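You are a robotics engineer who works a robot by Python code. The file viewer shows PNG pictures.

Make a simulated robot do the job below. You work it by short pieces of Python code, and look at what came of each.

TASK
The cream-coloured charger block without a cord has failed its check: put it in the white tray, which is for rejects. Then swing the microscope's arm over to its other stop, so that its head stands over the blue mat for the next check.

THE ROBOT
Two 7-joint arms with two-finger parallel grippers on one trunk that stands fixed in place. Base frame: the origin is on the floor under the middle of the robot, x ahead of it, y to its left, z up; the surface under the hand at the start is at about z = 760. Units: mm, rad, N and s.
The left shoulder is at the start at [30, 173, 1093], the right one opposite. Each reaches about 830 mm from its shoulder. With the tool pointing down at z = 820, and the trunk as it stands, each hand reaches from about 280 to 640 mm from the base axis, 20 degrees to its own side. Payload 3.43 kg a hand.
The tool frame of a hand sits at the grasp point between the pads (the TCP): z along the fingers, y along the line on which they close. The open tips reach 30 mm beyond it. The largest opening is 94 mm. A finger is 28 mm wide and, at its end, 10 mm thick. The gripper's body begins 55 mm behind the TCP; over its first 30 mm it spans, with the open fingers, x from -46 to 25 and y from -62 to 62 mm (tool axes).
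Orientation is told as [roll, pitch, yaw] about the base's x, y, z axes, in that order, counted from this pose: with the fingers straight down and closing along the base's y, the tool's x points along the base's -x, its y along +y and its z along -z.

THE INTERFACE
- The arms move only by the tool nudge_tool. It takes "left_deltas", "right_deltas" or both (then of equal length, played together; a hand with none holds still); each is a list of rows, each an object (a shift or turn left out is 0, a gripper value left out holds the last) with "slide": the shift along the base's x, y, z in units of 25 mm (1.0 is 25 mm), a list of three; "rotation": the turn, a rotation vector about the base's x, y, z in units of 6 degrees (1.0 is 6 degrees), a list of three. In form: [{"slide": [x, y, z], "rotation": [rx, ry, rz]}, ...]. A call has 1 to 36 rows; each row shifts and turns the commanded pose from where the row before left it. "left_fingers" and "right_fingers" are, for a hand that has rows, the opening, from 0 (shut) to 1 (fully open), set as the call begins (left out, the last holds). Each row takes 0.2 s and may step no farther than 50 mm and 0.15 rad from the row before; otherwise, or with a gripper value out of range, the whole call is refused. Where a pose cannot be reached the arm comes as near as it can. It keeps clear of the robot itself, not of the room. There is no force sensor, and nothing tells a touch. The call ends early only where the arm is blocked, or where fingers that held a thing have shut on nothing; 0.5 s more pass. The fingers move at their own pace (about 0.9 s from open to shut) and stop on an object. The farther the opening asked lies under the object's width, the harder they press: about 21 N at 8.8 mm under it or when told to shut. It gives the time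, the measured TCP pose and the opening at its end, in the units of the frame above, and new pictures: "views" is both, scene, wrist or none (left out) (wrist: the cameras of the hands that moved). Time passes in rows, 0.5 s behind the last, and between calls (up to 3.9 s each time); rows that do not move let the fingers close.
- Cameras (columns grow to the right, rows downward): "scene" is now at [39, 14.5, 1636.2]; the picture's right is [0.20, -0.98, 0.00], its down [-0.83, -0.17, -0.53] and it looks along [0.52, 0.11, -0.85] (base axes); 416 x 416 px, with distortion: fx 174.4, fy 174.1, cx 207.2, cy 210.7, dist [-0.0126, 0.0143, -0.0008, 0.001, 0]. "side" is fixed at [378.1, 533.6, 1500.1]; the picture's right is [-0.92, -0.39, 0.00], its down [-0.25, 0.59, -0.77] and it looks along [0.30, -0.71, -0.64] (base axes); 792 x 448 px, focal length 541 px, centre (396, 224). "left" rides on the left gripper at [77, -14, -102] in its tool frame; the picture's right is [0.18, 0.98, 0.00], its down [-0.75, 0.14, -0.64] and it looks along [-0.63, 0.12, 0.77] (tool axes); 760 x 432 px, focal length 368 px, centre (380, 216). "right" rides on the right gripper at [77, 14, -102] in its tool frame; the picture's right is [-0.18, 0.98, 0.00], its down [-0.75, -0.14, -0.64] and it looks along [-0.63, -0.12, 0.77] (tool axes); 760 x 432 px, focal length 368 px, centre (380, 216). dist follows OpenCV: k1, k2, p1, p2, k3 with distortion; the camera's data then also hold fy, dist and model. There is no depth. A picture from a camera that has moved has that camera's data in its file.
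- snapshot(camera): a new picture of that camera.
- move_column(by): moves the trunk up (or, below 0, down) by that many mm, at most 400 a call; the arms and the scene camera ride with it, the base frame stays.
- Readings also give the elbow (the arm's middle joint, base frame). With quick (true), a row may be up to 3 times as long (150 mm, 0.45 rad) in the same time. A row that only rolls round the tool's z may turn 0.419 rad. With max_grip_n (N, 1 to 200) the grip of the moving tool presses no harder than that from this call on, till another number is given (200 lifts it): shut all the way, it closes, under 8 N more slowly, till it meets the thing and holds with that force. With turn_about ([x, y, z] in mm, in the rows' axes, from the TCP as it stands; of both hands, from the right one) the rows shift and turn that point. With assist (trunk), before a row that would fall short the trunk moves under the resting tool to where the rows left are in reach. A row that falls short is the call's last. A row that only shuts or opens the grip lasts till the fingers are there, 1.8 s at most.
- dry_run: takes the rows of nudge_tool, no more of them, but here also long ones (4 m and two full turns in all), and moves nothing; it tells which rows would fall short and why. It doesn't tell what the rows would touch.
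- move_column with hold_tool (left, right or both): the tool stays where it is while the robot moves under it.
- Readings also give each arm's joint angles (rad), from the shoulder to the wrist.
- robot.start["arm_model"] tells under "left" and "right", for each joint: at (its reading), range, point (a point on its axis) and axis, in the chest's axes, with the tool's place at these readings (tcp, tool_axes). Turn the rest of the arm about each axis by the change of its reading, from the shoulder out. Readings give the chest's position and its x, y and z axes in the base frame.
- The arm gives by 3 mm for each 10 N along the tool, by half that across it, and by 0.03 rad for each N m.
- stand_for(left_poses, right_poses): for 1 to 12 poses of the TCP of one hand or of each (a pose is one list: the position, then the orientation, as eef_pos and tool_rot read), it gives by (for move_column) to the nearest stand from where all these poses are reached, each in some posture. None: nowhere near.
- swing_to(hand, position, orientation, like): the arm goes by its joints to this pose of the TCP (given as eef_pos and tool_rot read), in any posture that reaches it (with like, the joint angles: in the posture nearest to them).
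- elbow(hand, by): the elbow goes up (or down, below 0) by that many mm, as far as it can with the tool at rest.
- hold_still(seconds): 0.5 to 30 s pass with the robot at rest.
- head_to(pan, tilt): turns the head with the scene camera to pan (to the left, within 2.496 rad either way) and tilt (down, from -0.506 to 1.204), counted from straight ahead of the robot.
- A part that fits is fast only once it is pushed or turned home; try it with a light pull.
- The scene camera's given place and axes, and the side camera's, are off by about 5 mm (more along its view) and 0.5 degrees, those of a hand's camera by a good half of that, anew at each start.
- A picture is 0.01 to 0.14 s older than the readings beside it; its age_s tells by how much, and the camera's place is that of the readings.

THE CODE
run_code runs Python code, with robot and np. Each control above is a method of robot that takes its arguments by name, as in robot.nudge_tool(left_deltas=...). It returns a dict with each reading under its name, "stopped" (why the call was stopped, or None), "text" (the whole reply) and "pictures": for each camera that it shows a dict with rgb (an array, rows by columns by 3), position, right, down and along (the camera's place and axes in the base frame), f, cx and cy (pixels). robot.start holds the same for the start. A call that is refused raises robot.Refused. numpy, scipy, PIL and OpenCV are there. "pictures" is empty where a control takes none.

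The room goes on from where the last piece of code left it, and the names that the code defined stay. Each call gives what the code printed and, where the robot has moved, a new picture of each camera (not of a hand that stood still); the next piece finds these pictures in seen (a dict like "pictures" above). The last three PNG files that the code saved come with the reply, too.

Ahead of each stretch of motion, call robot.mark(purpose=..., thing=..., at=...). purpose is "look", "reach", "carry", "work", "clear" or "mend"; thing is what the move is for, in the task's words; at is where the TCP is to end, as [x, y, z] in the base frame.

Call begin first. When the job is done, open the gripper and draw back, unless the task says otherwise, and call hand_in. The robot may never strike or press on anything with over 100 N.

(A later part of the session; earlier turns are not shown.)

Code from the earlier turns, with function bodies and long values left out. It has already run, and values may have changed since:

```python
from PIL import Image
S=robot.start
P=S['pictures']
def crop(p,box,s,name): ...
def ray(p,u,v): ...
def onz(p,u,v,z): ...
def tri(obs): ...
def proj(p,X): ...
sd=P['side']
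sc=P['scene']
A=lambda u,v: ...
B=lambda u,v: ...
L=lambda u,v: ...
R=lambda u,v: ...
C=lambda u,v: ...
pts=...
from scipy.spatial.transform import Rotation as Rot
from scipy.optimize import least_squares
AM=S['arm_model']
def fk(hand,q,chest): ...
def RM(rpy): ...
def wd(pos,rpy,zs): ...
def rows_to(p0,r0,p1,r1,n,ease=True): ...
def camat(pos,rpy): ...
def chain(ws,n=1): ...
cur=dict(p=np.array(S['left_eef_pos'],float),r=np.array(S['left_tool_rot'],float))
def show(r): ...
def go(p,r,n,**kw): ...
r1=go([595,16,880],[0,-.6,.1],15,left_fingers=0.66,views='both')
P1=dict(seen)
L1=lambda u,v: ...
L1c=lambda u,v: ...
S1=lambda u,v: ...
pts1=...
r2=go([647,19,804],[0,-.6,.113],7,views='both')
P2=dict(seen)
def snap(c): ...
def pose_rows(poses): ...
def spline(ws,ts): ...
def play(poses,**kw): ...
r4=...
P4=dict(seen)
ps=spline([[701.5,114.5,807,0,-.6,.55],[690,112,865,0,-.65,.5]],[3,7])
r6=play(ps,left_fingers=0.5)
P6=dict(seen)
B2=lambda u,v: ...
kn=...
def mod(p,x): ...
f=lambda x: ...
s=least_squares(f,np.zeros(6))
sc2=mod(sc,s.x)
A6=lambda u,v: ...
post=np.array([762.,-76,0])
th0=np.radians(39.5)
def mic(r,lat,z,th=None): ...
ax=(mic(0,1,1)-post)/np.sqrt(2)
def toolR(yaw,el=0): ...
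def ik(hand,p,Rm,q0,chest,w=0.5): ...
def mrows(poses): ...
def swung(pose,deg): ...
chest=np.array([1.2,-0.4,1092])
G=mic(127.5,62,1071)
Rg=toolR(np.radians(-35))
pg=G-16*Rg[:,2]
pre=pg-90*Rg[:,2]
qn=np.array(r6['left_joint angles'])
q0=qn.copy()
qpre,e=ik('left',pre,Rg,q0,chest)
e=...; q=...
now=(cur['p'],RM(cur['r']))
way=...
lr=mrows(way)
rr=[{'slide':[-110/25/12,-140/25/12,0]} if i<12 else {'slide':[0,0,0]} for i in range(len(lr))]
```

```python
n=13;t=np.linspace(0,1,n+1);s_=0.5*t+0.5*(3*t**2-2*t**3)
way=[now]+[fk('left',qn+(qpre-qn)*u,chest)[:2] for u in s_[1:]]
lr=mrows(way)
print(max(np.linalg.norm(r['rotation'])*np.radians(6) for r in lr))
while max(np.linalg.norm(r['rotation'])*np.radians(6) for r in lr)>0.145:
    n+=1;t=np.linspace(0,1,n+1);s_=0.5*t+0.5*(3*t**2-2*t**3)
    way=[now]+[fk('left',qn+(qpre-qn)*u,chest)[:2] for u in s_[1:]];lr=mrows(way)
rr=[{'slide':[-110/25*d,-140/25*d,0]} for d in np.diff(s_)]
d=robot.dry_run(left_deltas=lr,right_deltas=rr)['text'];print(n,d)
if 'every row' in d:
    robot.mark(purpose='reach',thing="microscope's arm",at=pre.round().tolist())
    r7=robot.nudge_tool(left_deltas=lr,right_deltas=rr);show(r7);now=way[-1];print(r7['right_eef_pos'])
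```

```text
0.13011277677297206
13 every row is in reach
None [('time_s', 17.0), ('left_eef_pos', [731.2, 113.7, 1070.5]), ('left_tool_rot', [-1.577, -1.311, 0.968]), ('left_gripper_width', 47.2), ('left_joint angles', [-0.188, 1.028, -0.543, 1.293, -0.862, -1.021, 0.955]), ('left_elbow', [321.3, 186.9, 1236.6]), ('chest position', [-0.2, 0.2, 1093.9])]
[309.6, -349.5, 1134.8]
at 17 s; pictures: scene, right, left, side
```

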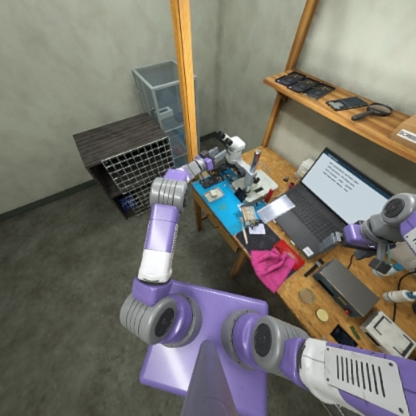

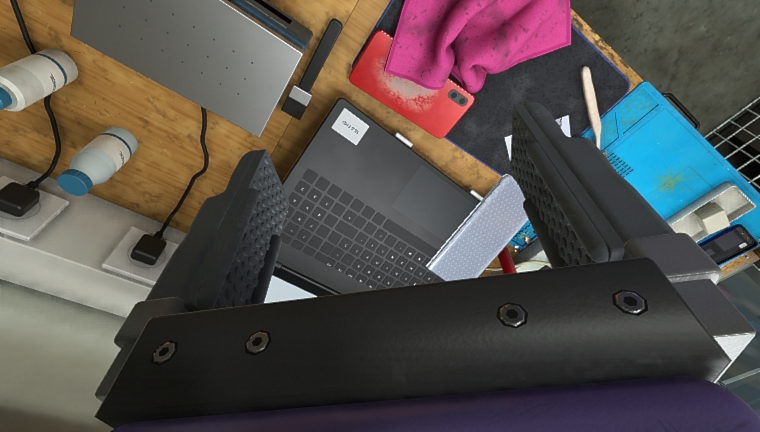

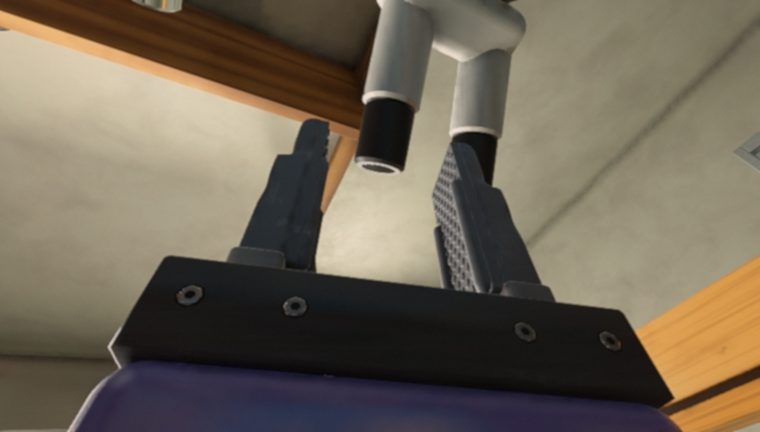

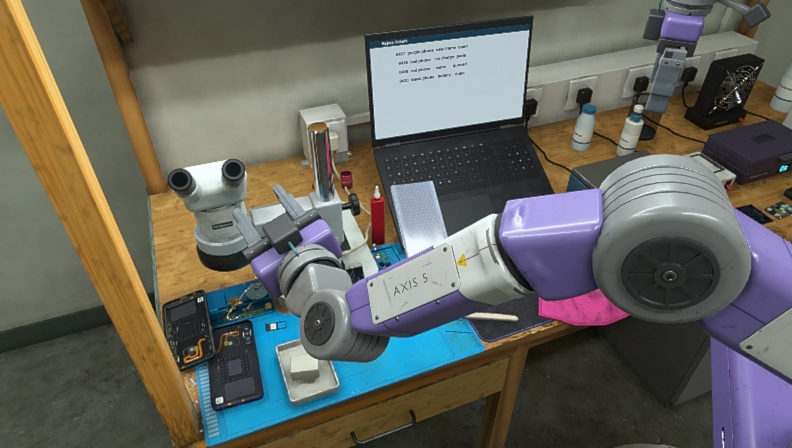

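```python
P7=dict(seen)
crop(P7['left'],(330,0,550,200),5,'a.png')
crop(P7['left'],(110,0,210,40),10,'b.png')
crop(P7['side'],(155,110,385,290),6,'c.png')
print('eyeR',tri([A6(441,357),(P7['left'],380,166)]))
```

```text
eyeR (array([ 800.2,   81.1, 1102.4]), [3.2, 3.2])
at 17 s; pictures: a.png, b.png, c.png
```

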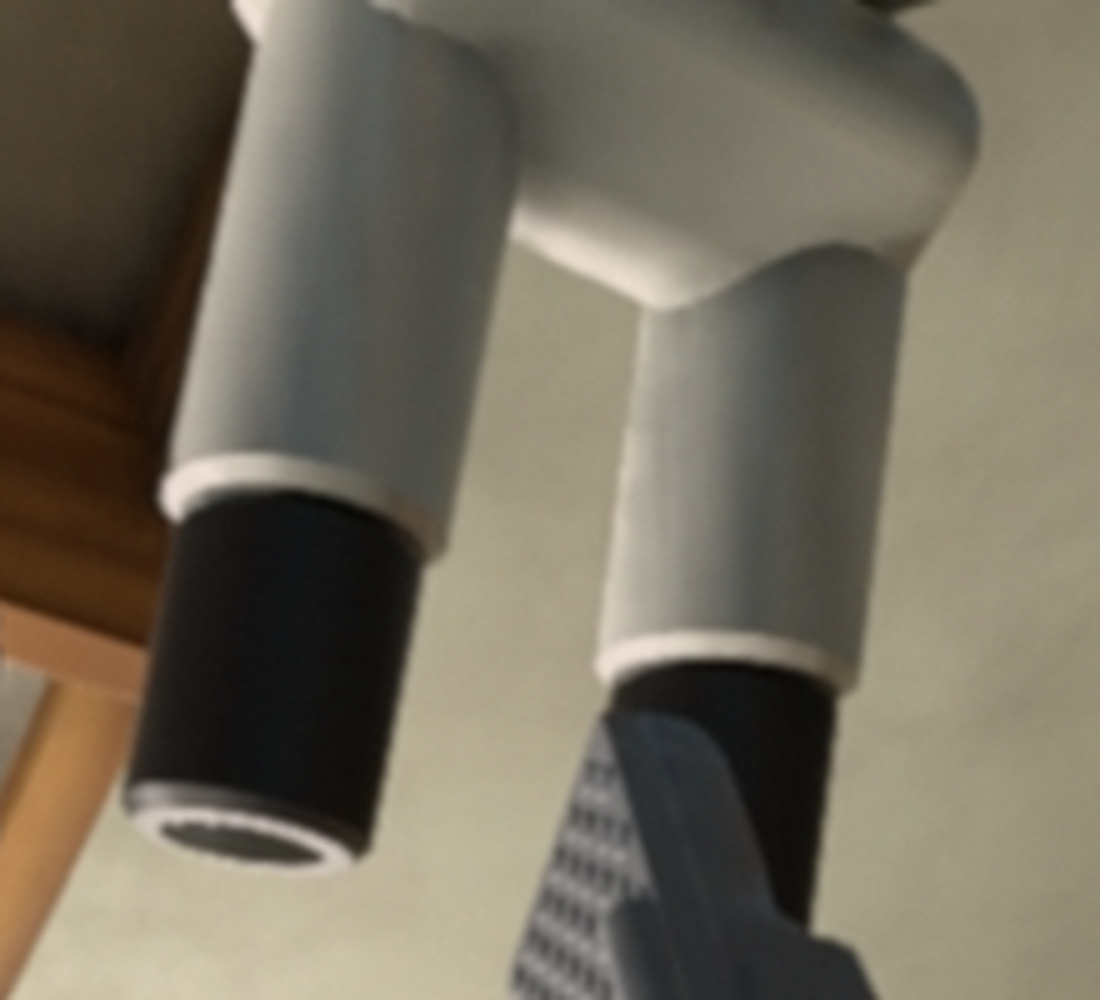

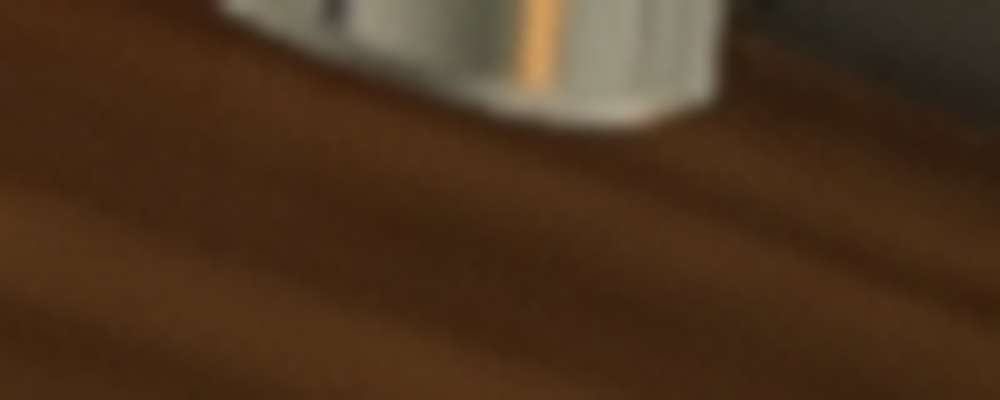

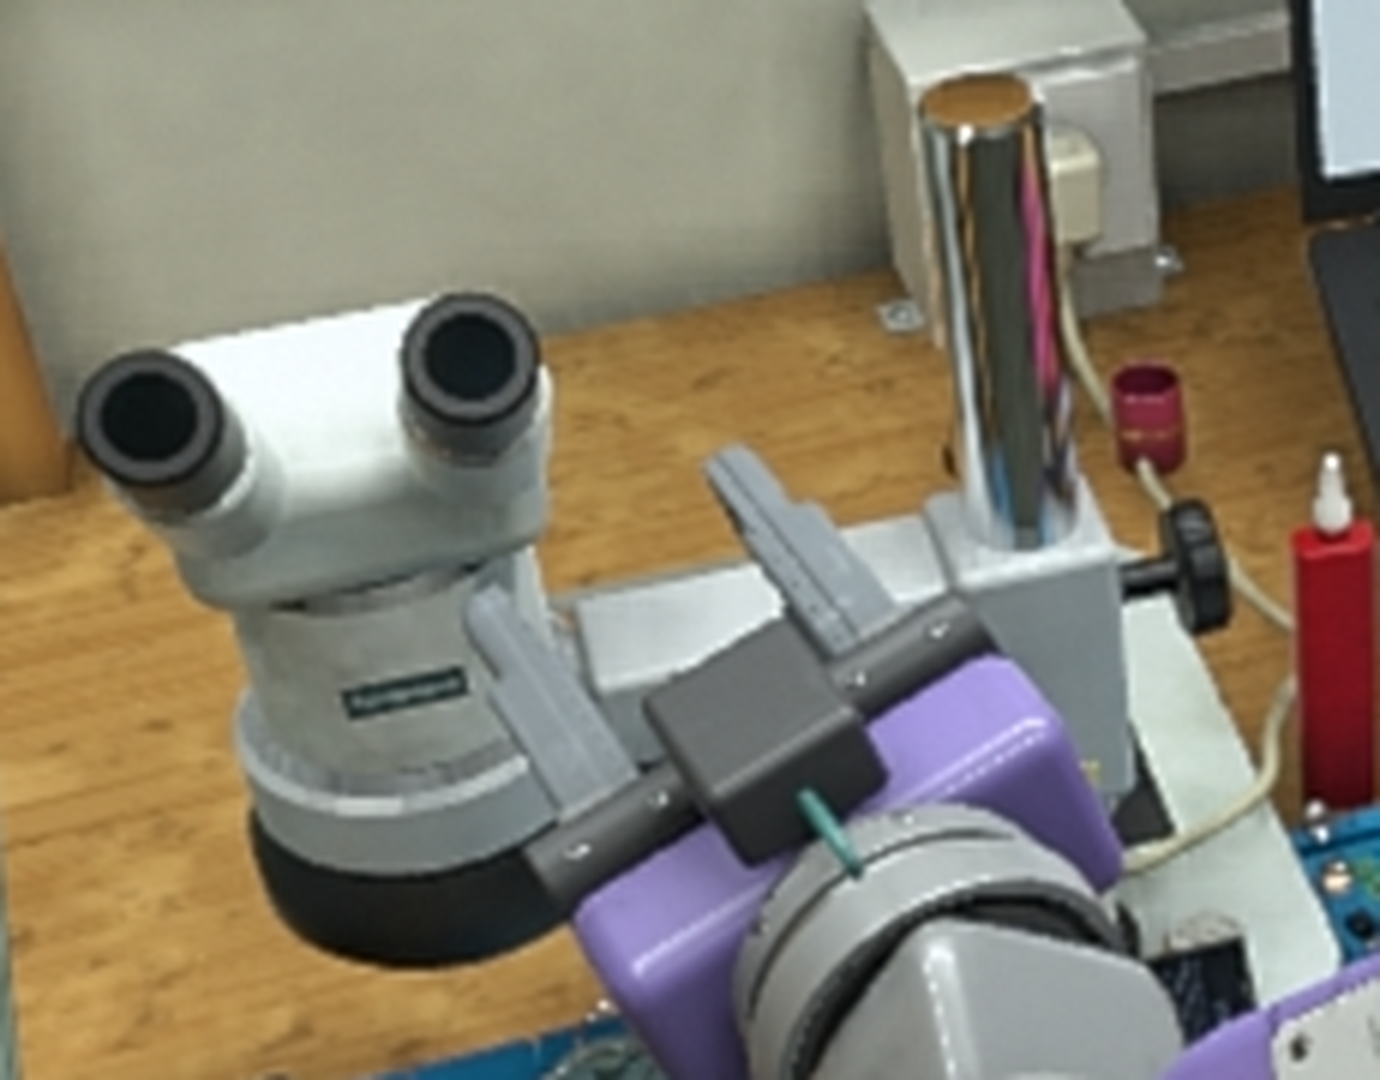

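```python
L7=lambda u,v:(P7['left'],330+u/5,v/5)
C7=lambda u,v:(sd,155+u/6,110+v/6)
frames={id(P['left']):('l',0,S),id(P1['left']):('l',1,r1),id(P2['left']):('l',2,r2),id(P4['left']):('l',3,r4),id(P6['left']):('l',4,r6),id(P7['left']):('l',5,r7),id(P['right']):('r',6,S),id(sd):('s',None,None)}
obs={k:list(v) for k,v in pts1.items()}
for k in ('tip','coin','blue'): obs[k]=list(pts[k])
obs['coin'].append(L1c(620,460))
obs['sim']+=[(P2['left'],382,219),(P4['left'],186,95),(P6['left'],211,52)]
obs['stain']+=[(P2['left'],453,104)];obs['linec']+=[(P2['left'],558,68)]
obs['t2']+=[(P4['left'],219,17)];obs['t3']+=[(P4['left'],546,25)];obs['t4']+=[(P4['left'],497,138),(P6['left'],492,82)];obs['t1']+=[(P4['left'],286,129),(P6['left'],300,80)]
obs['qr']+=[(P6['left'],408,138)]
obs['dimmer']=[A6(663,842),(P6['left'],59,278.5)]
obs['eyeR']=[A6(441,357),L7(243,841)]
obs['ptop']=[A6(950,102),(P7['left'],157,5.5)]
names=list(obs);X0=np.array([tri(obs[k])[0] for k in names])
edges=[A6(890,125),A6(1011,110),A6(935,520),A6(1048,505),A6(983,930),A6(1087,915),L1c(660,600),L1c(615,820),R(455,610),R(480,690),R(540,600),R(560,675),(P7['left'],182.2,4)]
def camfix(p,x):
    kind,i,_=frames[id(p)];o={'l':0,'r':6,'s':12}[kind];e=x[o:o+6]
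    Bm=np.column_stack([p['right'],p['down'],p['along']])
    q=mod(p,np.concatenate([Bm@e[:3],Bm@e[3:]]))
    if i is not None: q=mod(q,x[18+6*i:24+6*i])
    return q
NP=18+42
def res(x):
    out=[];X=x[NP:NP+3*len(names)].reshape(-1,3);pr,fx=x[-2:]
    cams={}
    def cf(p):
        if id(p) not in cams: cams[id(p)]=camfix(p,x)
        return cams[id(p)]
    for k,Xk in zip(names,X):
        for p,u,v in obs[k]: out+=list((proj(cf(p),Xk)-[u,v])/(0.5 if p is sd else 1.0))
    pt=X[names.index('ptop')]
    for p,u,v in edges:
        o,d=ray(cf(p),u,v);n_=np.array([-d[1],d[0]])/np.hypot(*d[:2]);out.append((abs((pt[:2]-o[:2])@n_)-pr)/0.8)
    R7=RM(r7['left_tool_rot']);p7=np.array(r7['left_eef_pos'])
    for y,(p,u,v) in [(-28.6,C7(725,457)),(28.6,C7(485,598))]:
        out+=list((proj(cf(sd),p7+x[18+33:18+36]+R7@[-13,y,29])-[u,v])/1.0)
    c=camfix(P7['left'],np.concatenate([x[:18],np.zeros(42)]))
    for y,uv in [(-31,(310,118)),(31,(468,146)),(-23.6,(329,122)),(23.6,(449,143)),(-47,(268,111)),(47,(505,152))]:
        out+=list((proj(c,p7+R7@[fx,y,30])-uv)/3)
    out+=list(x[0:3]/.005)+list(x[3:6]/3)+list(x[6:9]/.005)+list(x[9:12]/3)+list(x[12:15]/.009)+list(x[15:18]/6)
    out+=list((x[18:60].reshape(-1,6)/[.003,.003,.003,1.3,1.3,1.3]).ravel())+[(fx-13.5)/1]
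    return np.array(out)
x0=np.concatenate([np.zeros(NP),X0.ravel(),[15,13]])
s=least_squares(res,x0,loss='soft_l1',x_scale='jac');xb=s.x
print(np.sqrt(np.mean(s.fun**2)),xb[:18].round(3),xb[-2:],xb[48:54].round(3))
XB=dict(zip(names,xb[NP:-2].reshape(-1,3)))
for k in ('ptop','eyeR','dimmer','spot','matc'): print(k,XB[k].round(1))
sdc=camfix(sd,xb);l7=camfix(P7['left'],xb)
eL=onz(sdc,*A6(120,418)[1:],XB['eyeR'][2]);print(eL,np.degrees(np.arctan2(*(eL-XB['eyeR'])[[1,0]])),np.linalg.norm(eL-XB['eyeR']))
```

```text
0.6142588535868736 [ 1.000e-03 -4.000e-03 -0.000e+00 -1.748e+00 -2.486e+00 -3.266e+00
 -1.000e-03 -3.000e-03 -2.000e-03 -3.840e+00 -4.900e-01 -4.760e-01
  5.000e-03 -5.000e-03 -3.000e-03  5.290e-01  3.391e+00  4.363e+00] [15.42689747 13.66003696] [ 3.00e-03  1.00e-03 -2.00e-03 -2.11e-01 -1.07e+00 -9.51e-01]
ptop [ 766.1  -77.6 1090.8]
eyeR [ 802.2   77.7 1101. ]
dimmer [817.8  21.6 903.3]
spot [678.3  72.8 762.7]
matc [779.  280.8 761.6]
[ 850.51901969  123.58677063 1100.98272025] 43.46484093257476 66.64004872332877
at 17 s; pictures: none, as the robot has not moved
```

```python
post=np.array([*XB['ptop'][:2],0])
def tube(x):
    th,r1_,r2_,lat,z,el,lb,rw,rb=x
    a=mic(0,np.cos(el),np.sin(el),th)-post
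    return mic(r1_,lat,z,th),mic(r2_,lat,z,th),a
def rt(x):
    e1,e2,a=tube(x);lb,rw,rb=x[6:];o=[]
    o+=list((proj(sdc,e1)-A6(441,357)[1:])/.5)+list((proj(sdc,e2)-A6(120,418)[1:])/.5)
    o+=list(proj(l7,e1)-L7(243,841)[1:])+list(proj(l7,e1-lb*a)-L7(303,525)[1:])+list(proj(l7,e2-lb*a)-L7(729,680)[1:])
    for e,rad,uvs in [(e1,rw,[(167,475),(255,50),(446,540),(518,170)]),(e2,rw,[(598,660),(645,320),(860,675),(908,275)]),(e1,rb,[(125,790),(175,530),(372,840),(422,575)]),(e2,rb,[(836,710),(812,915)])]:
        for uv in uvs:
            c,d=ray(l7,*L7(*uv)[1:]);n_=np.cross(d,a);n_/=np.linalg.norm(n_);o.append((abs((e-c)@n_)-rad)/.5)
    o.append((x[5]-np.radians(45))/0.15)
    return o
s=least_squares(rt,[.73,130,196,90,1101,.78,30,17,15]);print(s.x.round(2),np.degrees(s.x[[0,5]]),np.round(s.fun,1))
e1,e2,ax=tube(s.x);th0=s.x[0];print(e1,e2,ax)
for uv in [(420,25),(380,100)]:
    c,d=ray(l7,*L7(*uv)[1:]);tt=np.linalg.lstsq(np.column_stack([d,ax]),e1-c,rcond=None)[0];print('length to housing',tt)
for a_,b_ in [((562,683),(778,630)),((547,600),(752,563))]:
    a=onz(sdc,*A6(*a_)[1:],945);b=onz(sdc,*A6(*b_)[1:],945);print(np.degrees(np.arctan2(*(a-b)[[1,0]])))
for s_len in (44,48,52):
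  for yaw in (-32,-35,-38):
    G=e1-s_len*ax;Rg=toolR(np.radians(yaw));pg=G-14*Rg[:,2]
    print(s_len,yaw,G.round(1),[np.linalg.norm((lambda p:p[0]-205*p[1][:,2])(swung((pg,Rg),d))-[30,173.4,1093]).round() for d in (0,80,85,90,93)])
```

```text
[8.00000e-01 1.37440e+02 2.01190e+02 8.11600e+01 1.10173e+03 7.10000e-01
 4.03300e+01 1.71600e+01 1.46800e+01] [45.81154032 40.59685879] [-1.7 -2.   3.1 -0.5  0.9  0.1  0.3 -0.7 -0.6  0.8 -0.  -1.5 -0.2  2.5
  0.   0.9 -0.7 -1.   0.7  0.6 -0.9  0.4 -0.6 -0.2 -0.5]
[ 803.73755626   77.4774989  1101.72959669] [ 848.17505979  123.19200546 1101.72959669] [-0.54446184  0.52925268  0.65073259]
length to housing [267.68211609 108.67805761]
length to housing [260.64163398  97.354058  ]
45.74176252901495
40.356377776362784
44 -32 [ 827.7   54.2 1073.1] [np.float64(612.0), np.float64(575.0), np.float64(595.0), np.float64(616.0), np.float64(629.0)]
44 -35 [ 827.7   54.2 1073.1] [np.float64(619.0), np.float64(564.0), np.float64(583.0), np.float64(605.0), np.float64(618.0)]
44 -38 [ 827.7   54.2 1073.1] [np.float64(626.0), np.float64(553.0), np.float64(572.0), np.float64(593.0), np.float64(607.0)]
48 -32 [ 829.9   52.1 1070.5] [np.float64(615.0), np.float64(576.0), np.float64(596.0), np.float64(617.0), np.float64(630.0)]
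48 -35 [ 829.9   52.1 1070.5] [np.float64(621.0), np.float64(565.0), np.float64(584.0), np.float64(605.0), np.float64(618.0)]
48 -38 [ 829.9   52.1 1070.5] [np.float64(628.0), np.float64(554.0), np.float64(573.0), np.float64(594.0), np.float64(607.0)]
52 -32 [ 832.    50.  1067.9] [np.float64(617.0), np.float64(577.0), np.float64(596.0), np.float64(617.0), np.float64(630.0)]
52 -35 [ 832.    50.  1067.9] [np.float64(623.0), np.float64(566.0), np.float64(585.0), np.float64(606.0), np.float64(619.0)]
52 -38 [ 832.    50.  1067.9] [np.float64(630.0), np.float64(555.0), np.float64(574.0), np.float64(594.0), np.float64(607.0)]
at 17 s; pictures: none, as the robot has not moved
```

```python
th0=np.radians(44.5)
ax=mic(0,np.cos(.72),np.sin(.72))-post
G=e1-44*ax;Rg=toolR(np.radians(-31));off=np.array([1.5,0.8,1.0])
pg=G-Rg@[-3,0,16]+off
print(pg,np.linalg.norm(pg-205*Rg[:,2]-[30,173.4,1093]))
def lerp(a,b,u):
    rv=Rot.from_matrix(b[1]@a[1].T).as_rotvec();return (a[0]+(b[0]-a[0])*u,Rot.from_rotvec(rv*u).as_matrix()@a[1])
mid=(pg-45*Rg[:,2],Rg)
way=[lerp(now,mid,u) for u in (0,.25,.62,1)]+[lerp(mid,(pg,Rg),u) for u in (.32,.58,.78,.92,1)]
d=robot.dry_run(left_deltas=mrows(way))['text'];print(d)
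print(robot.dry_run(left_deltas=mrows(way+[swung((pg,Rg),a) for a in list(range(5,86,5))+[87,89,90,91,92,93]]))['text'])
if 'every row' in d:
    robot.mark(purpose='reach',thing="microscope's arm",at=pg.round().tolist())
    r8=robot.nudge_tool(left_deltas=mrows(way));show(r8);now=way[-1]
    crop(snap('side'),(155,110,385,290),6,'c.png')
```

```text
[ 814.28442855   62.21827767 1070.83191618] 608.9944922393919
every row is in reach
left hand would fall short: row 30 (row 30: the arm is stretched; short by 4.0 mm and 0.017 rad; no clear posture reaches the last pose from here; it does with the tool turned by [0.122, -0.07, -0.506] rad about the base axes; with assist the robot looks for a place from which the rows are in reach)
None [('time_s', 19.0), ('left_eef_pos', [813.4, 63.2, 1070.0]), ('left_tool_rot', [-1.579, -1.292, 1.039]), ('left_gripper_width', 47.2), ('left_joint angles', [-0.15, 1.326, -0.503, 0.674, -0.899, -0.686, 1.208]), ('left_elbow', [351.1, 160.5, 1149.5]), ('chest position', [-0.2, 0.2, 1093.9])]
at 19 s; pictures: scene, left, side, c.png
```

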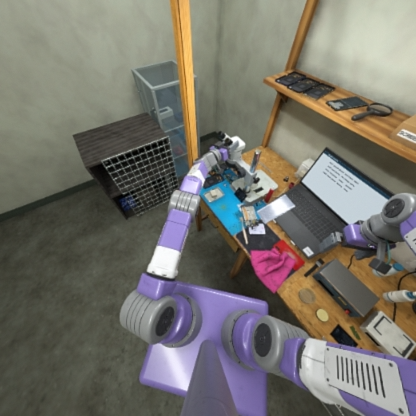

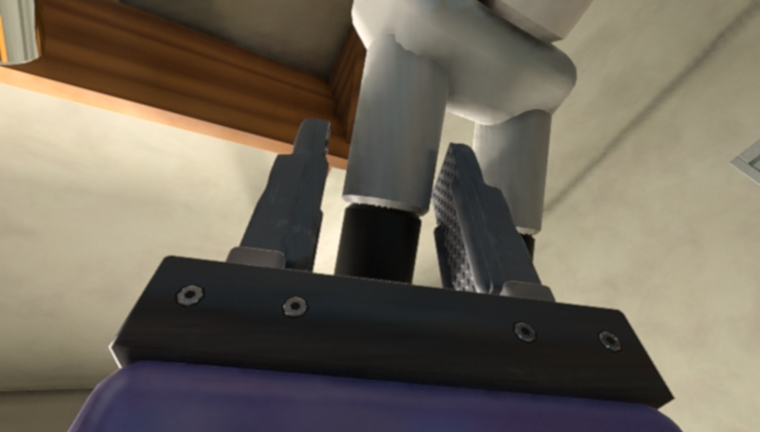

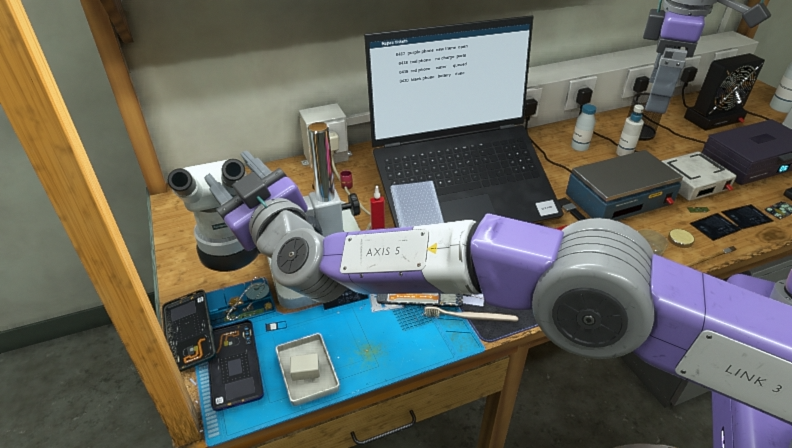

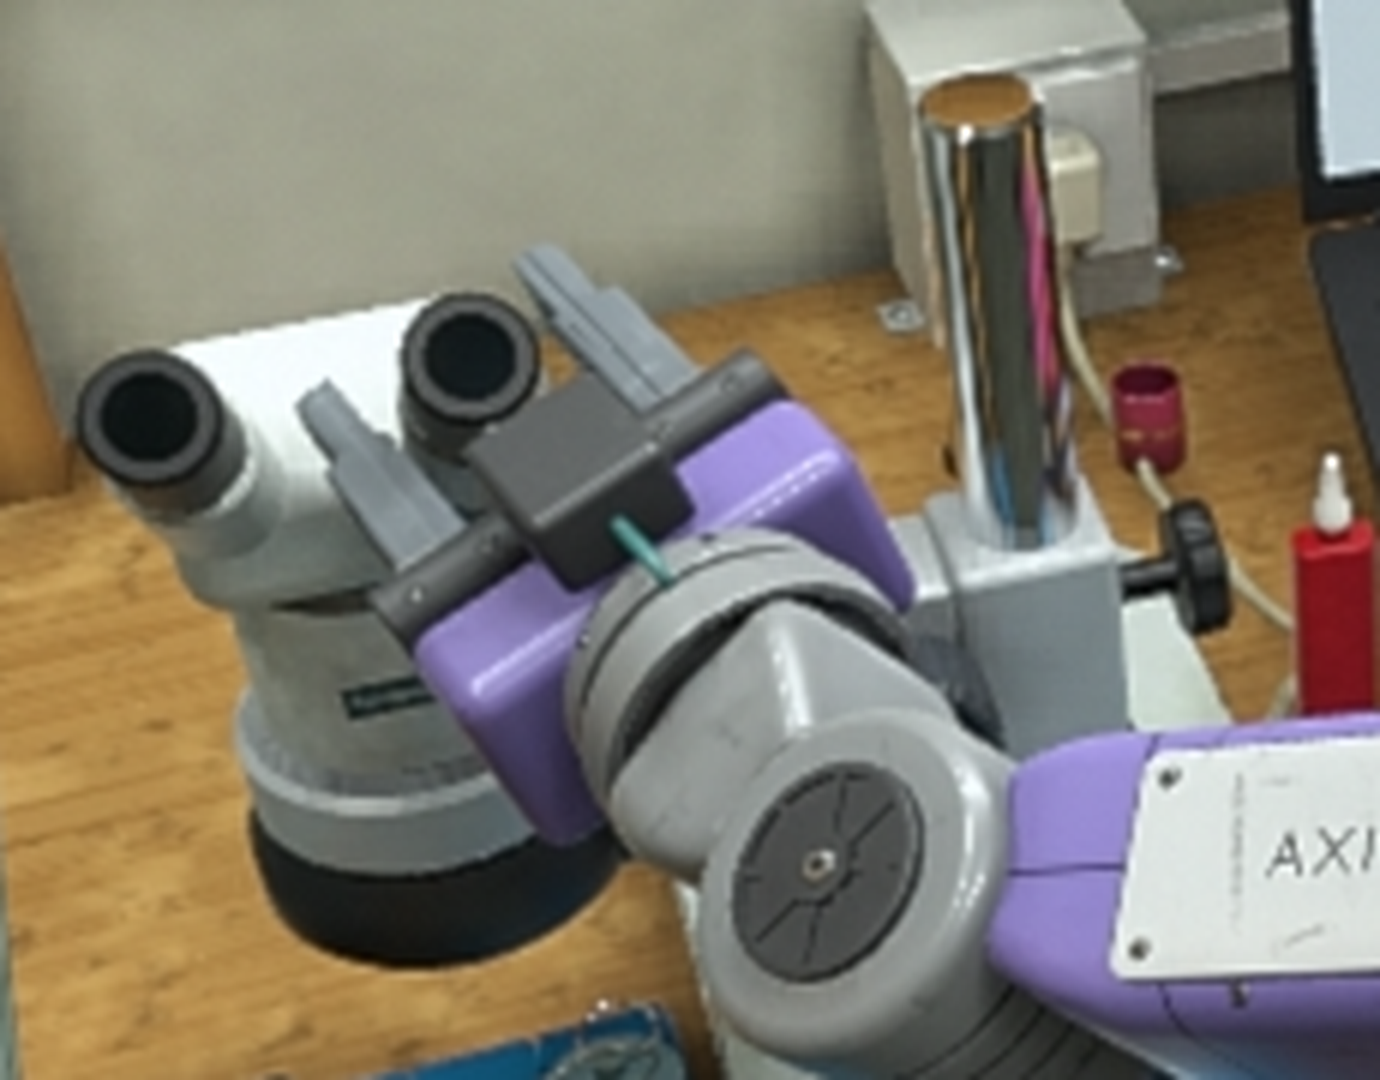

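```python
P8=dict(seen)
frames[id(P8['left'])]=('l',None,r8)
l8=camfix(P8['left'],xb);R8=RM(r8['left_tool_rot']);p8=np.array(r8['left_eef_pos'])
X,e=tri([(l8,386,203),(l7,*L7(303,525)[1:])]);print(X,e,R8.T@(X-p8))
for a,b in [((343,193),(430,206)),((365,55),(448,72))]:
    o,d1=ray(l8,*a);_,d2=ray(l8,*b);half=np.arccos(d1@d2)/2;dm=(d1+d2)/np.linalg.norm(d1+d2);X=o+dm*17.1/np.sin(half);print(X,R8.T@(X-p8))
print(proj(l8,XB['ptop']),tri([(l8,17,58),(sdc,*A6(950,102)[1:])]))
crop(P8['left'],(0,0,100,100),8,'a.png')
crop(P8['left'],(240,0,600,300),3,'b.png')
```

```text
[ 819.6   59.1 1073.2] [0.4, 0.4] [-2.96914817 -1.19451514  7.43285226]
[ 825.33437582   57.74490722 1075.1800117 ] [-5.35151079 -0.02059709 13.05299937]
[ 854.20542225   28.63747666 1036.59641628] [34.61744314  0.87854378 52.69070792]
[-16.70435555  45.81590058] (array([ 768.7,  -74.3, 1091.7]), [4.3, 4.3])
at 19 s; pictures: a.png, b.png
```

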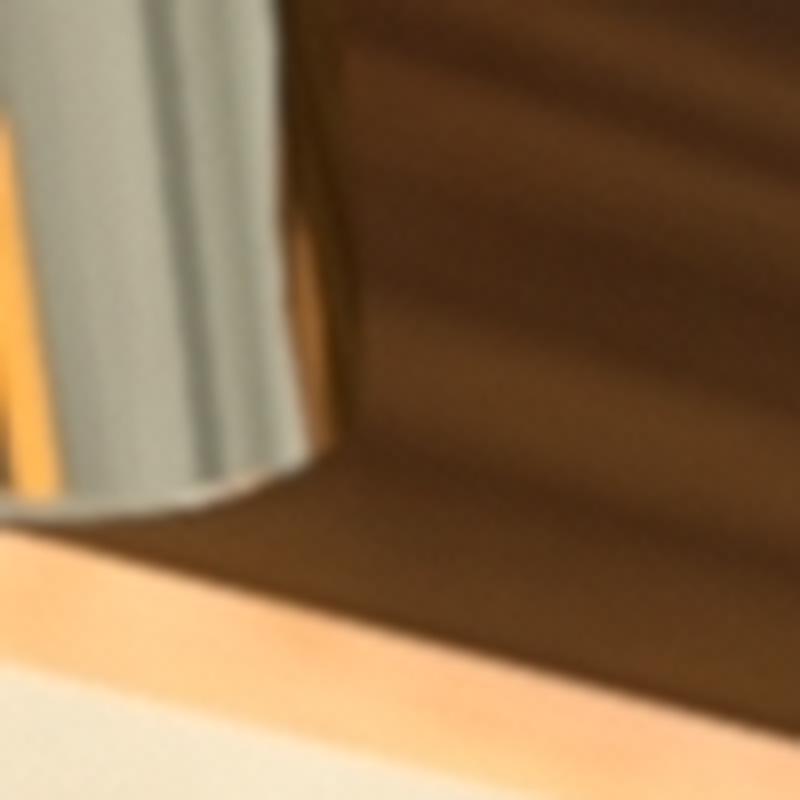

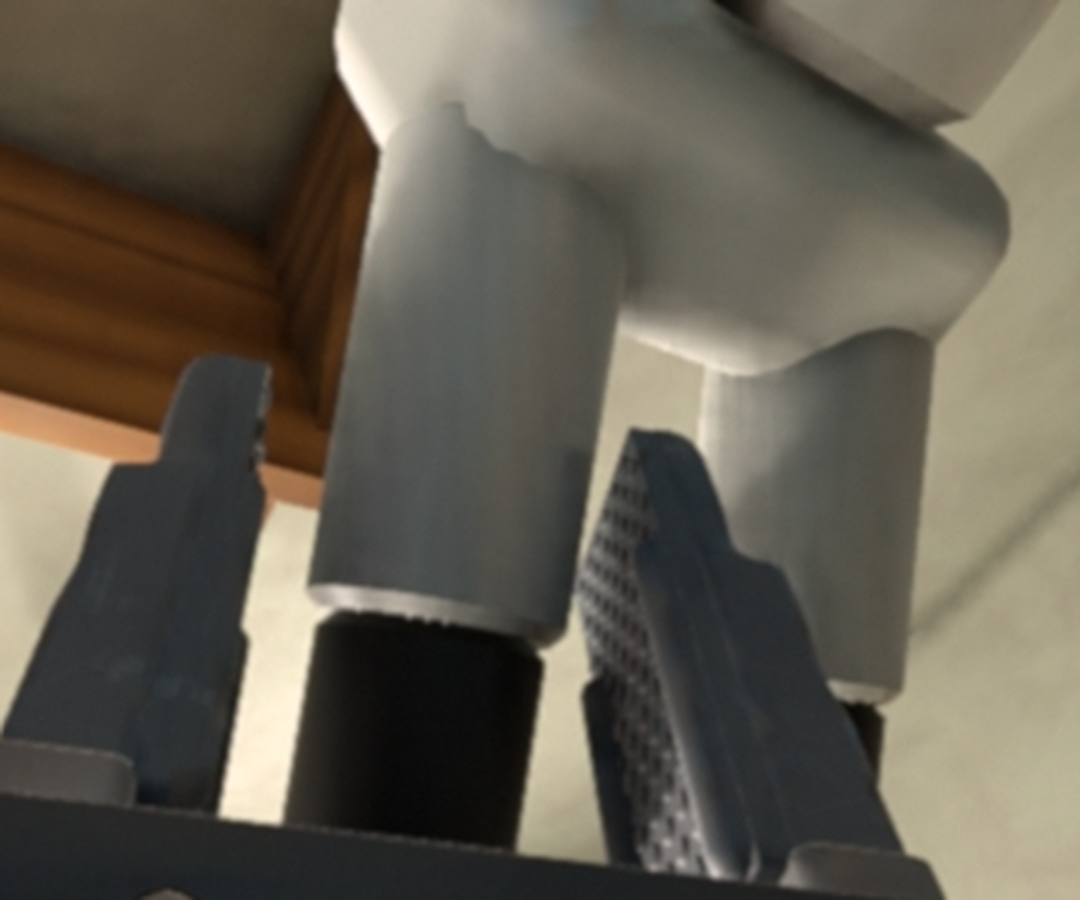

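```python
o,d=ray(l8,45,42);n_=np.array([-d[1],d[0]])/np.hypot(*d[:2]);print('post edge dist',(post[:2]-o[:2])@n_)
r9=robot.nudge_tool(left_deltas=[{'slide':[0,0,0]}],left_fingers=0.0,max_grip_n=12,views='wrist');show(r9)
Lg=r9['pictures']['left']
post=np.array([766.6,-77.3,0]);grasp=now;ang=0
def report(r):
    Rm=RM(r['left_tool_rot']);p=np.array(r['left_eef_pos'])
    print('ang',ang,'err base',(p-now[0]).round(1),'err tool',(now[1].T@(p-now[0])).round(1),'rot err',Rot.from_matrix(Rm@now[1].T).as_rotvec().round(3))
def swing(a1,n,**kw):
    global now,ang
    t=np.linspace(0,1,n+1);s_=0.5*t+0.5*(3*t**2-2*t**3)
    way=[now]+[swung(grasp,ang+(a1-ang)*u) for u in s_[1:]]
    r=robot.nudge_tool(left_deltas=mrows(way),views='wrist',**kw);show(r);now=way[-1];ang=a1;report(r);return r
if 28<r9['left_gripper_width']<40:
    robot.mark(purpose='work',thing="microscope's arm",at=swung(grasp,90)[0].round().tolist())
    r10=swing(15,7)
    crop(snap('side'),(155,110,425,330),5,'c.png')
    Image.fromarray(np.vstack([Lg['rgb'][:300],r10['pictures']['left']['rgb'][:300]])).resize((1520,1200)).save('a.png')
```

```text
post edge dist -15.939402222028498
None [('time_s', 20.7), ('left_eef_pos', [815.3, 62.9, 1070.1]), ('left_tool_rot', [-1.557, -1.301, 1.024]), ('left_gripper_width', 35.0), ('left_joint angles', [-0.152, 1.321, -0.506, 0.677, -0.901, -0.677, 1.203]), ('left_elbow', [344.9, 160.3, 1151.4]), ('chest position', [-0.2, 0.4, 1093.9])]
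None [('time_s', 22.5), ('left_eef_pos', [778.2, 70.7, 1070.5]), ('left_tool_rot', [-1.562, -1.302, 1.292]), ('left_gripper_width', 34.4), ('left_joint angles', [-0.347, 1.134, -0.534, 1.194, -0.278, -0.703, 0.614]), ('left_elbow', [323.4, 128.6, 1224.3]), ('chest position', [0.2, 0.3, 1094.0])]
ang 15 err base [ 1.7  0.9 -0.3] err tool [-0.   1.4  1.3] rot err [ 0.01  -0.     0.009]
at 22 s; pictures: scene, left, side, c.png, a.png
```

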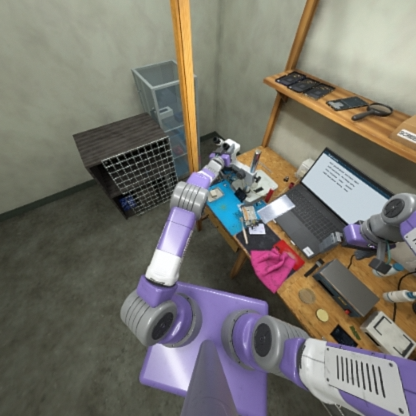

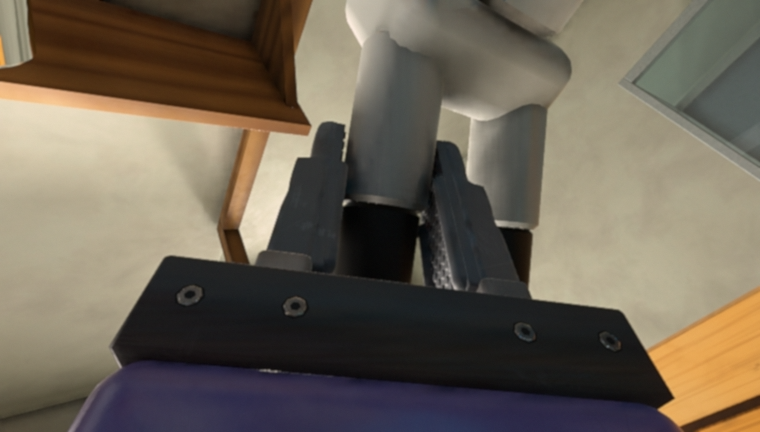

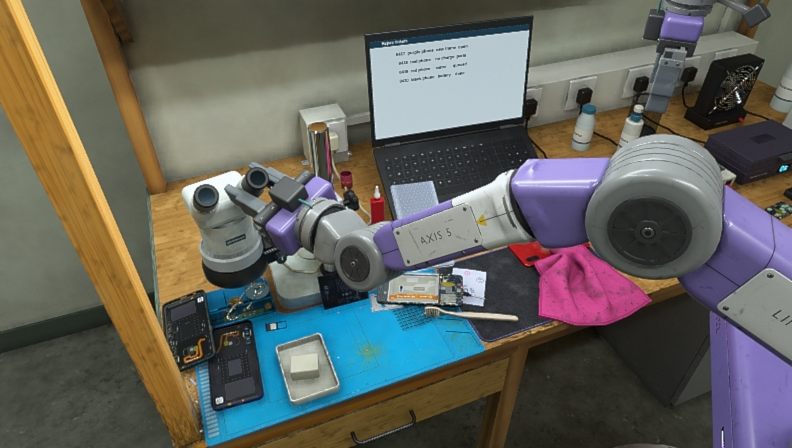

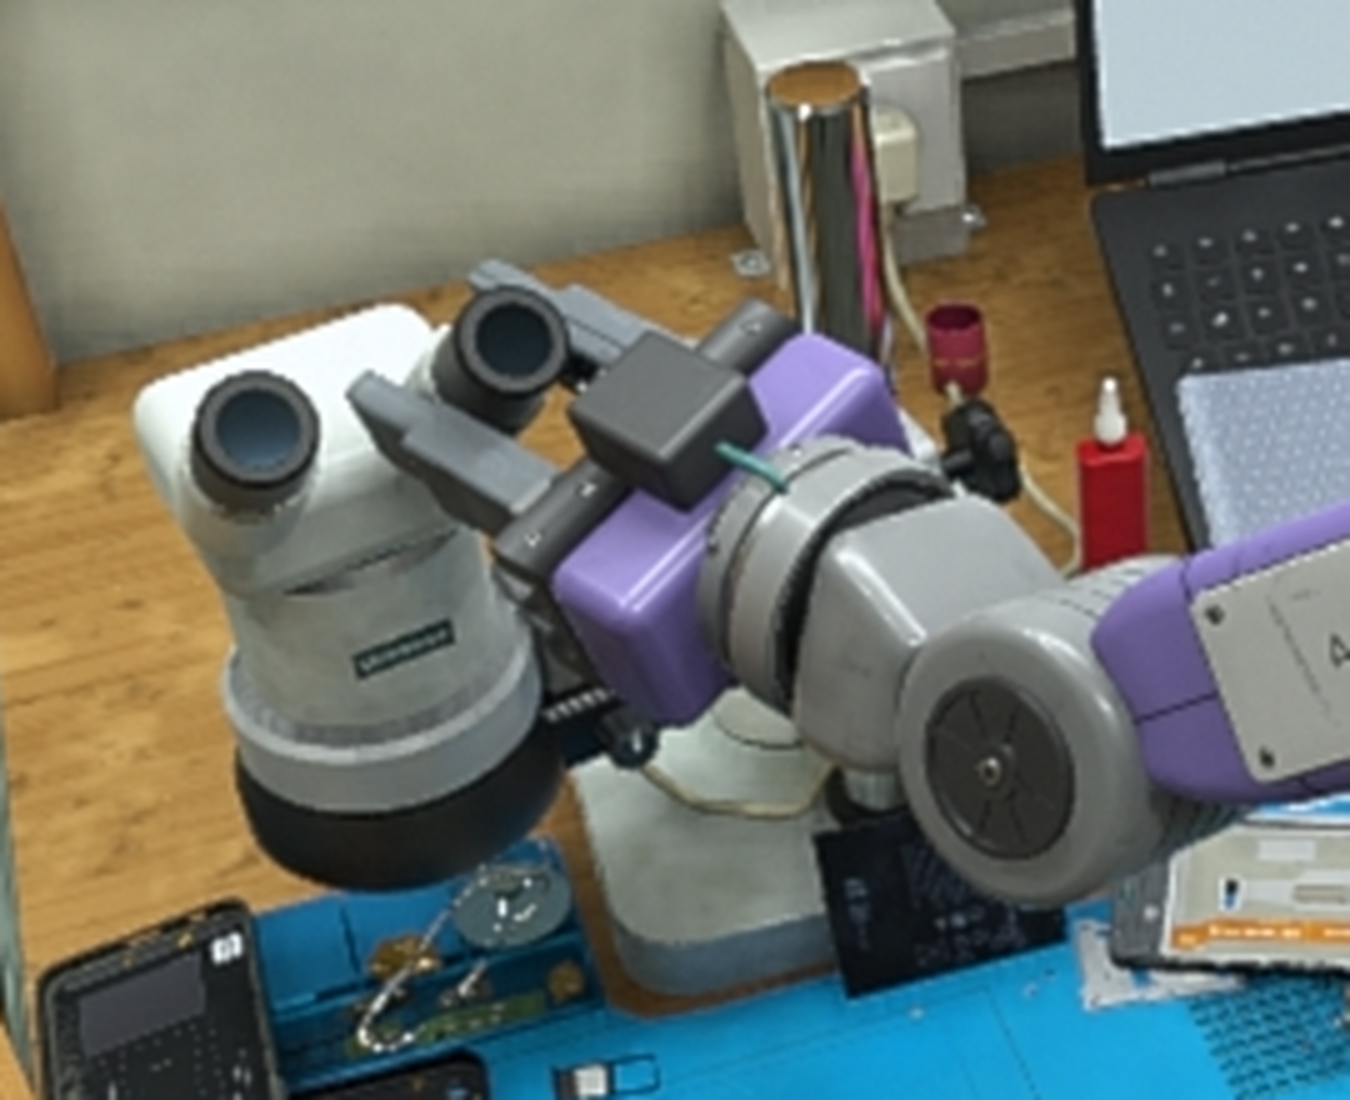

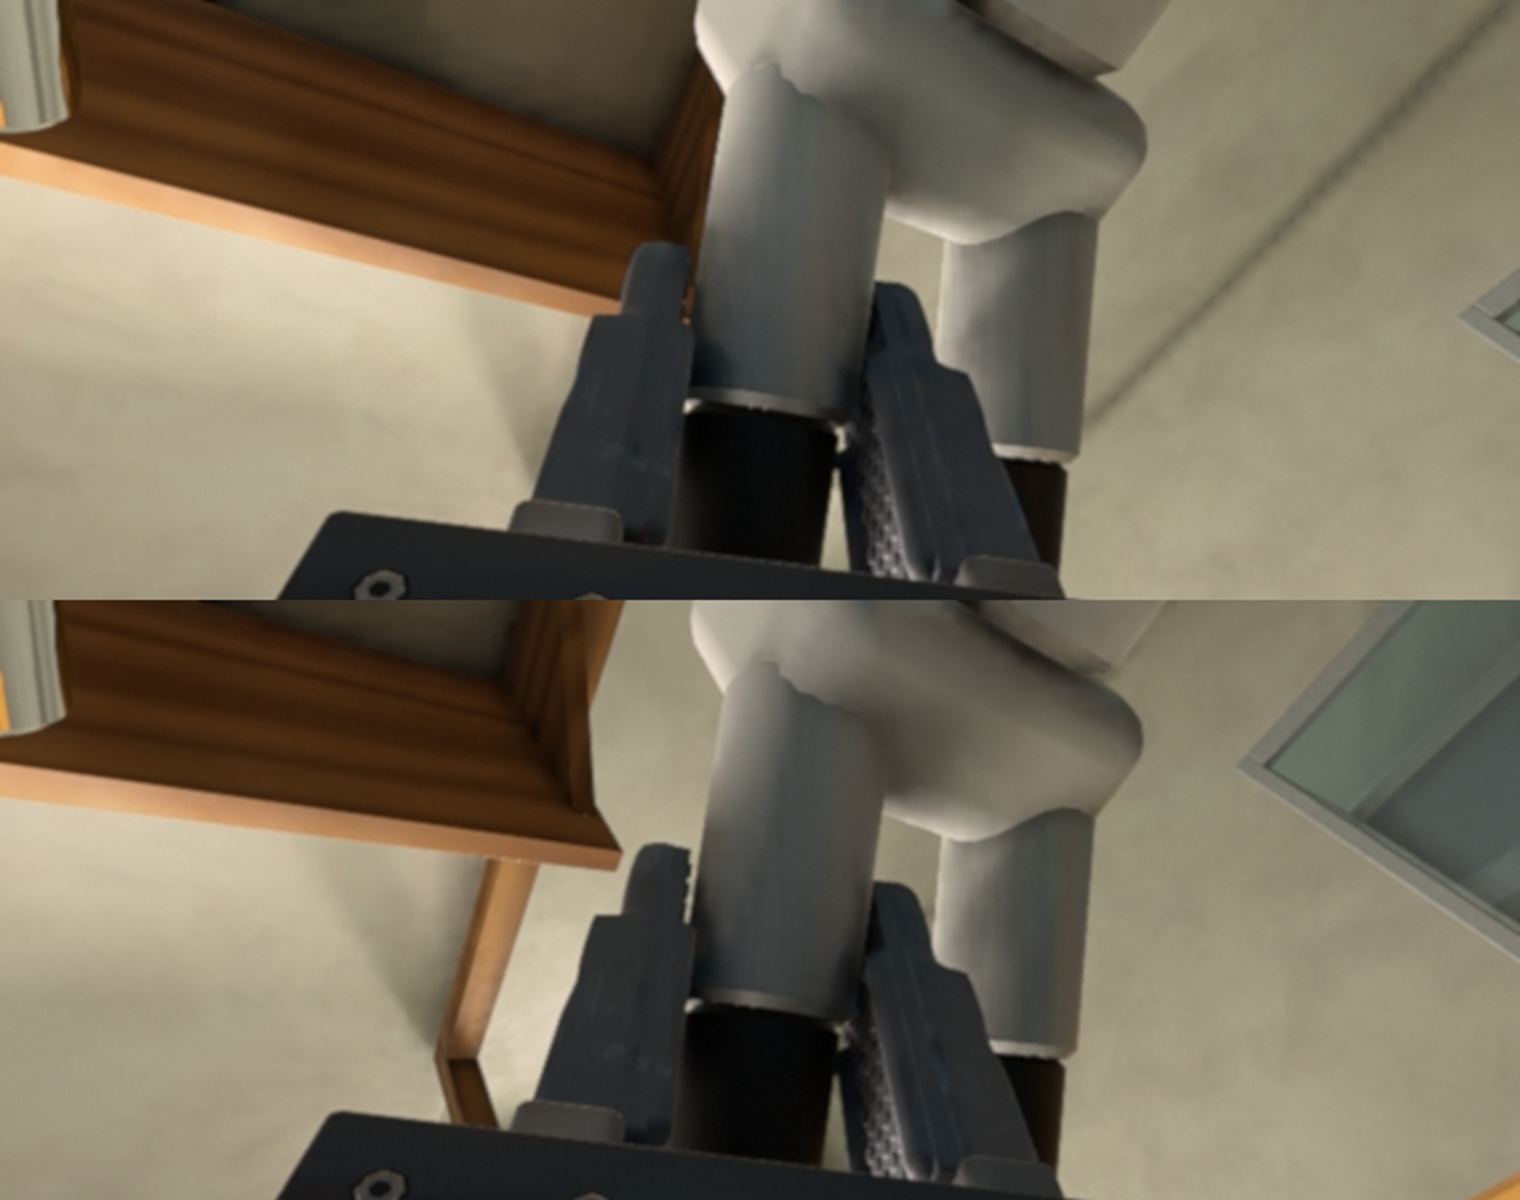

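```python
def slip(p):
    def e(im):
        g=im[170:225,372:400].astype(float).mean((1,2));dg=-np.diff(g);i=dg.argmax();w=np.clip(dg[i-2:i+3],0,None);return (w@np.arange(i-2,i+3))/w.sum()
    try: return e(p['rgb'])-e(Lg['rgb'])
    except Exception: return -99
print(slip(r10['pictures']['left']))
hist=[]
for a1,n in [(46,10),(53,3),(60,3),(66,3),(72,3)]:
    r=swing(a1,n);sl=slip(r['pictures']['left']);lag=(now[1].T@(np.array(r['left_eef_pos'])-now[0]))[2];print('slip px',round(sl,1),'lag',round(lag,1))
    hist.append((a1,r,snap('side')))
    if r['stopped'] or abs(sl)>4 or lag>4.8: break
crop(hist[-1][2],(195,110,465,370),5,'c.png')
Image.fromarray(np.vstack([Lg['rgb'][:300],r['pictures']['left']['rgb'][:300]])).resize((1520,1200)).save('a.png')
```

```text
-0.6794198139025696
None [('time_s', 24.7), ('left_eef_pos', [700.1, 55.0, 1069.6]), ('left_tool_rot', [-1.567, -1.299, 1.84]), ('left_gripper_width', 34.6), ('left_joint angles', [-0.77, 1.176, -0.726, 1.489, 0.888, -0.808, -0.021]), ('left_elbow', [267.5, 21.8, 1253.7]), ('chest position', [-0.2, 0.2, 1093.8])]
ang 46 err base [ 0.7  1.1 -1.2] err tool [1.  1.2 1. ] rot err [0.006 0.003 0.011]
slip px -0.7 lag 1.0
None [('time_s', 25.7), ('left_eef_pos', [685.3, 46.9, 1070.6]), ('left_tool_rot', [-1.576, -1.299, 1.969]), ('left_gripper_width', 34.6), ('left_joint angles', [-0.819, 1.208, -0.712, 1.459, 1.136, -0.867, -0.19]), ('left_elbow', [257.8, 7.3, 1249.9]), ('chest position', [-0.1, 0.4, 1093.8])]
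ang 53 err base [ 1.4  2.2 -0.2] err tool [-0.2  1.5  2.1] rot err [0.006 0.001 0.009]
slip px -0.8 lag 2.1
None [('time_s', 26.6), ('left_eef_pos', [669.6, 35.5, 1070.3]), ('left_tool_rot', [-1.544, -1.3, 2.063]), ('left_gripper_width', 34.6), ('left_joint angles', [-0.855, 1.239, -0.689, 1.4, 1.37, -0.948, -0.363]), ('left_elbow', [251.6, -9.1, 1244.4]), ('chest position', [0.1, 0.2, 1093.8])]
ang 60 err base [-0.   1.7 -0.5] err tool [0.1 1.6 0.8] rot err [0.003 0.01  0.012]
slip px -1.6 lag 0.8
None [('time_s', 27.6), ('left_eef_pos', [659.1, 24.5, 1071.0]), ('left_tool_rot', [-1.554, -1.3, 2.174]), ('left_gripper_width', 34.3), ('left_joint angles', [-0.857, 1.272, -0.648, 1.314, 1.515, -1.052, -0.489]), ('left_elbow', [251.3, -17.2, 1230.3]), ('chest position', [-0.1, 0.4, 1093.8])]
ang 66 err base [0.6 1.5 0.2] err tool [-0.4  0.8  1.3] rot err [0.003 0.008 0.009]
slip px -1.6 lag 1.3
None [('time_s', 28.7), ('left_eef_pos', [648.5, 12.4, 1069.8]), ('left_tool_rot', [-1.561, -1.301, 2.286]), ('left_gripper_width', 34.5), ('left_joint angles', [-0.852, 1.319, -0.606, 1.201, 1.639, -1.176, -0.604]), ('left_elbow', [255.9, -20.4, 1220.0]), ('chest position', [0.0, 0.3, 1093.9])]
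ang 72 err base [-0.1  1.2 -1. ] err tool [0.7 1.3 0.7] rot err [0.005 0.007 0.009]
slip px -1.8 lag 0.7
at 29 s; pictures: scene, left, side, c.png, a.png
```

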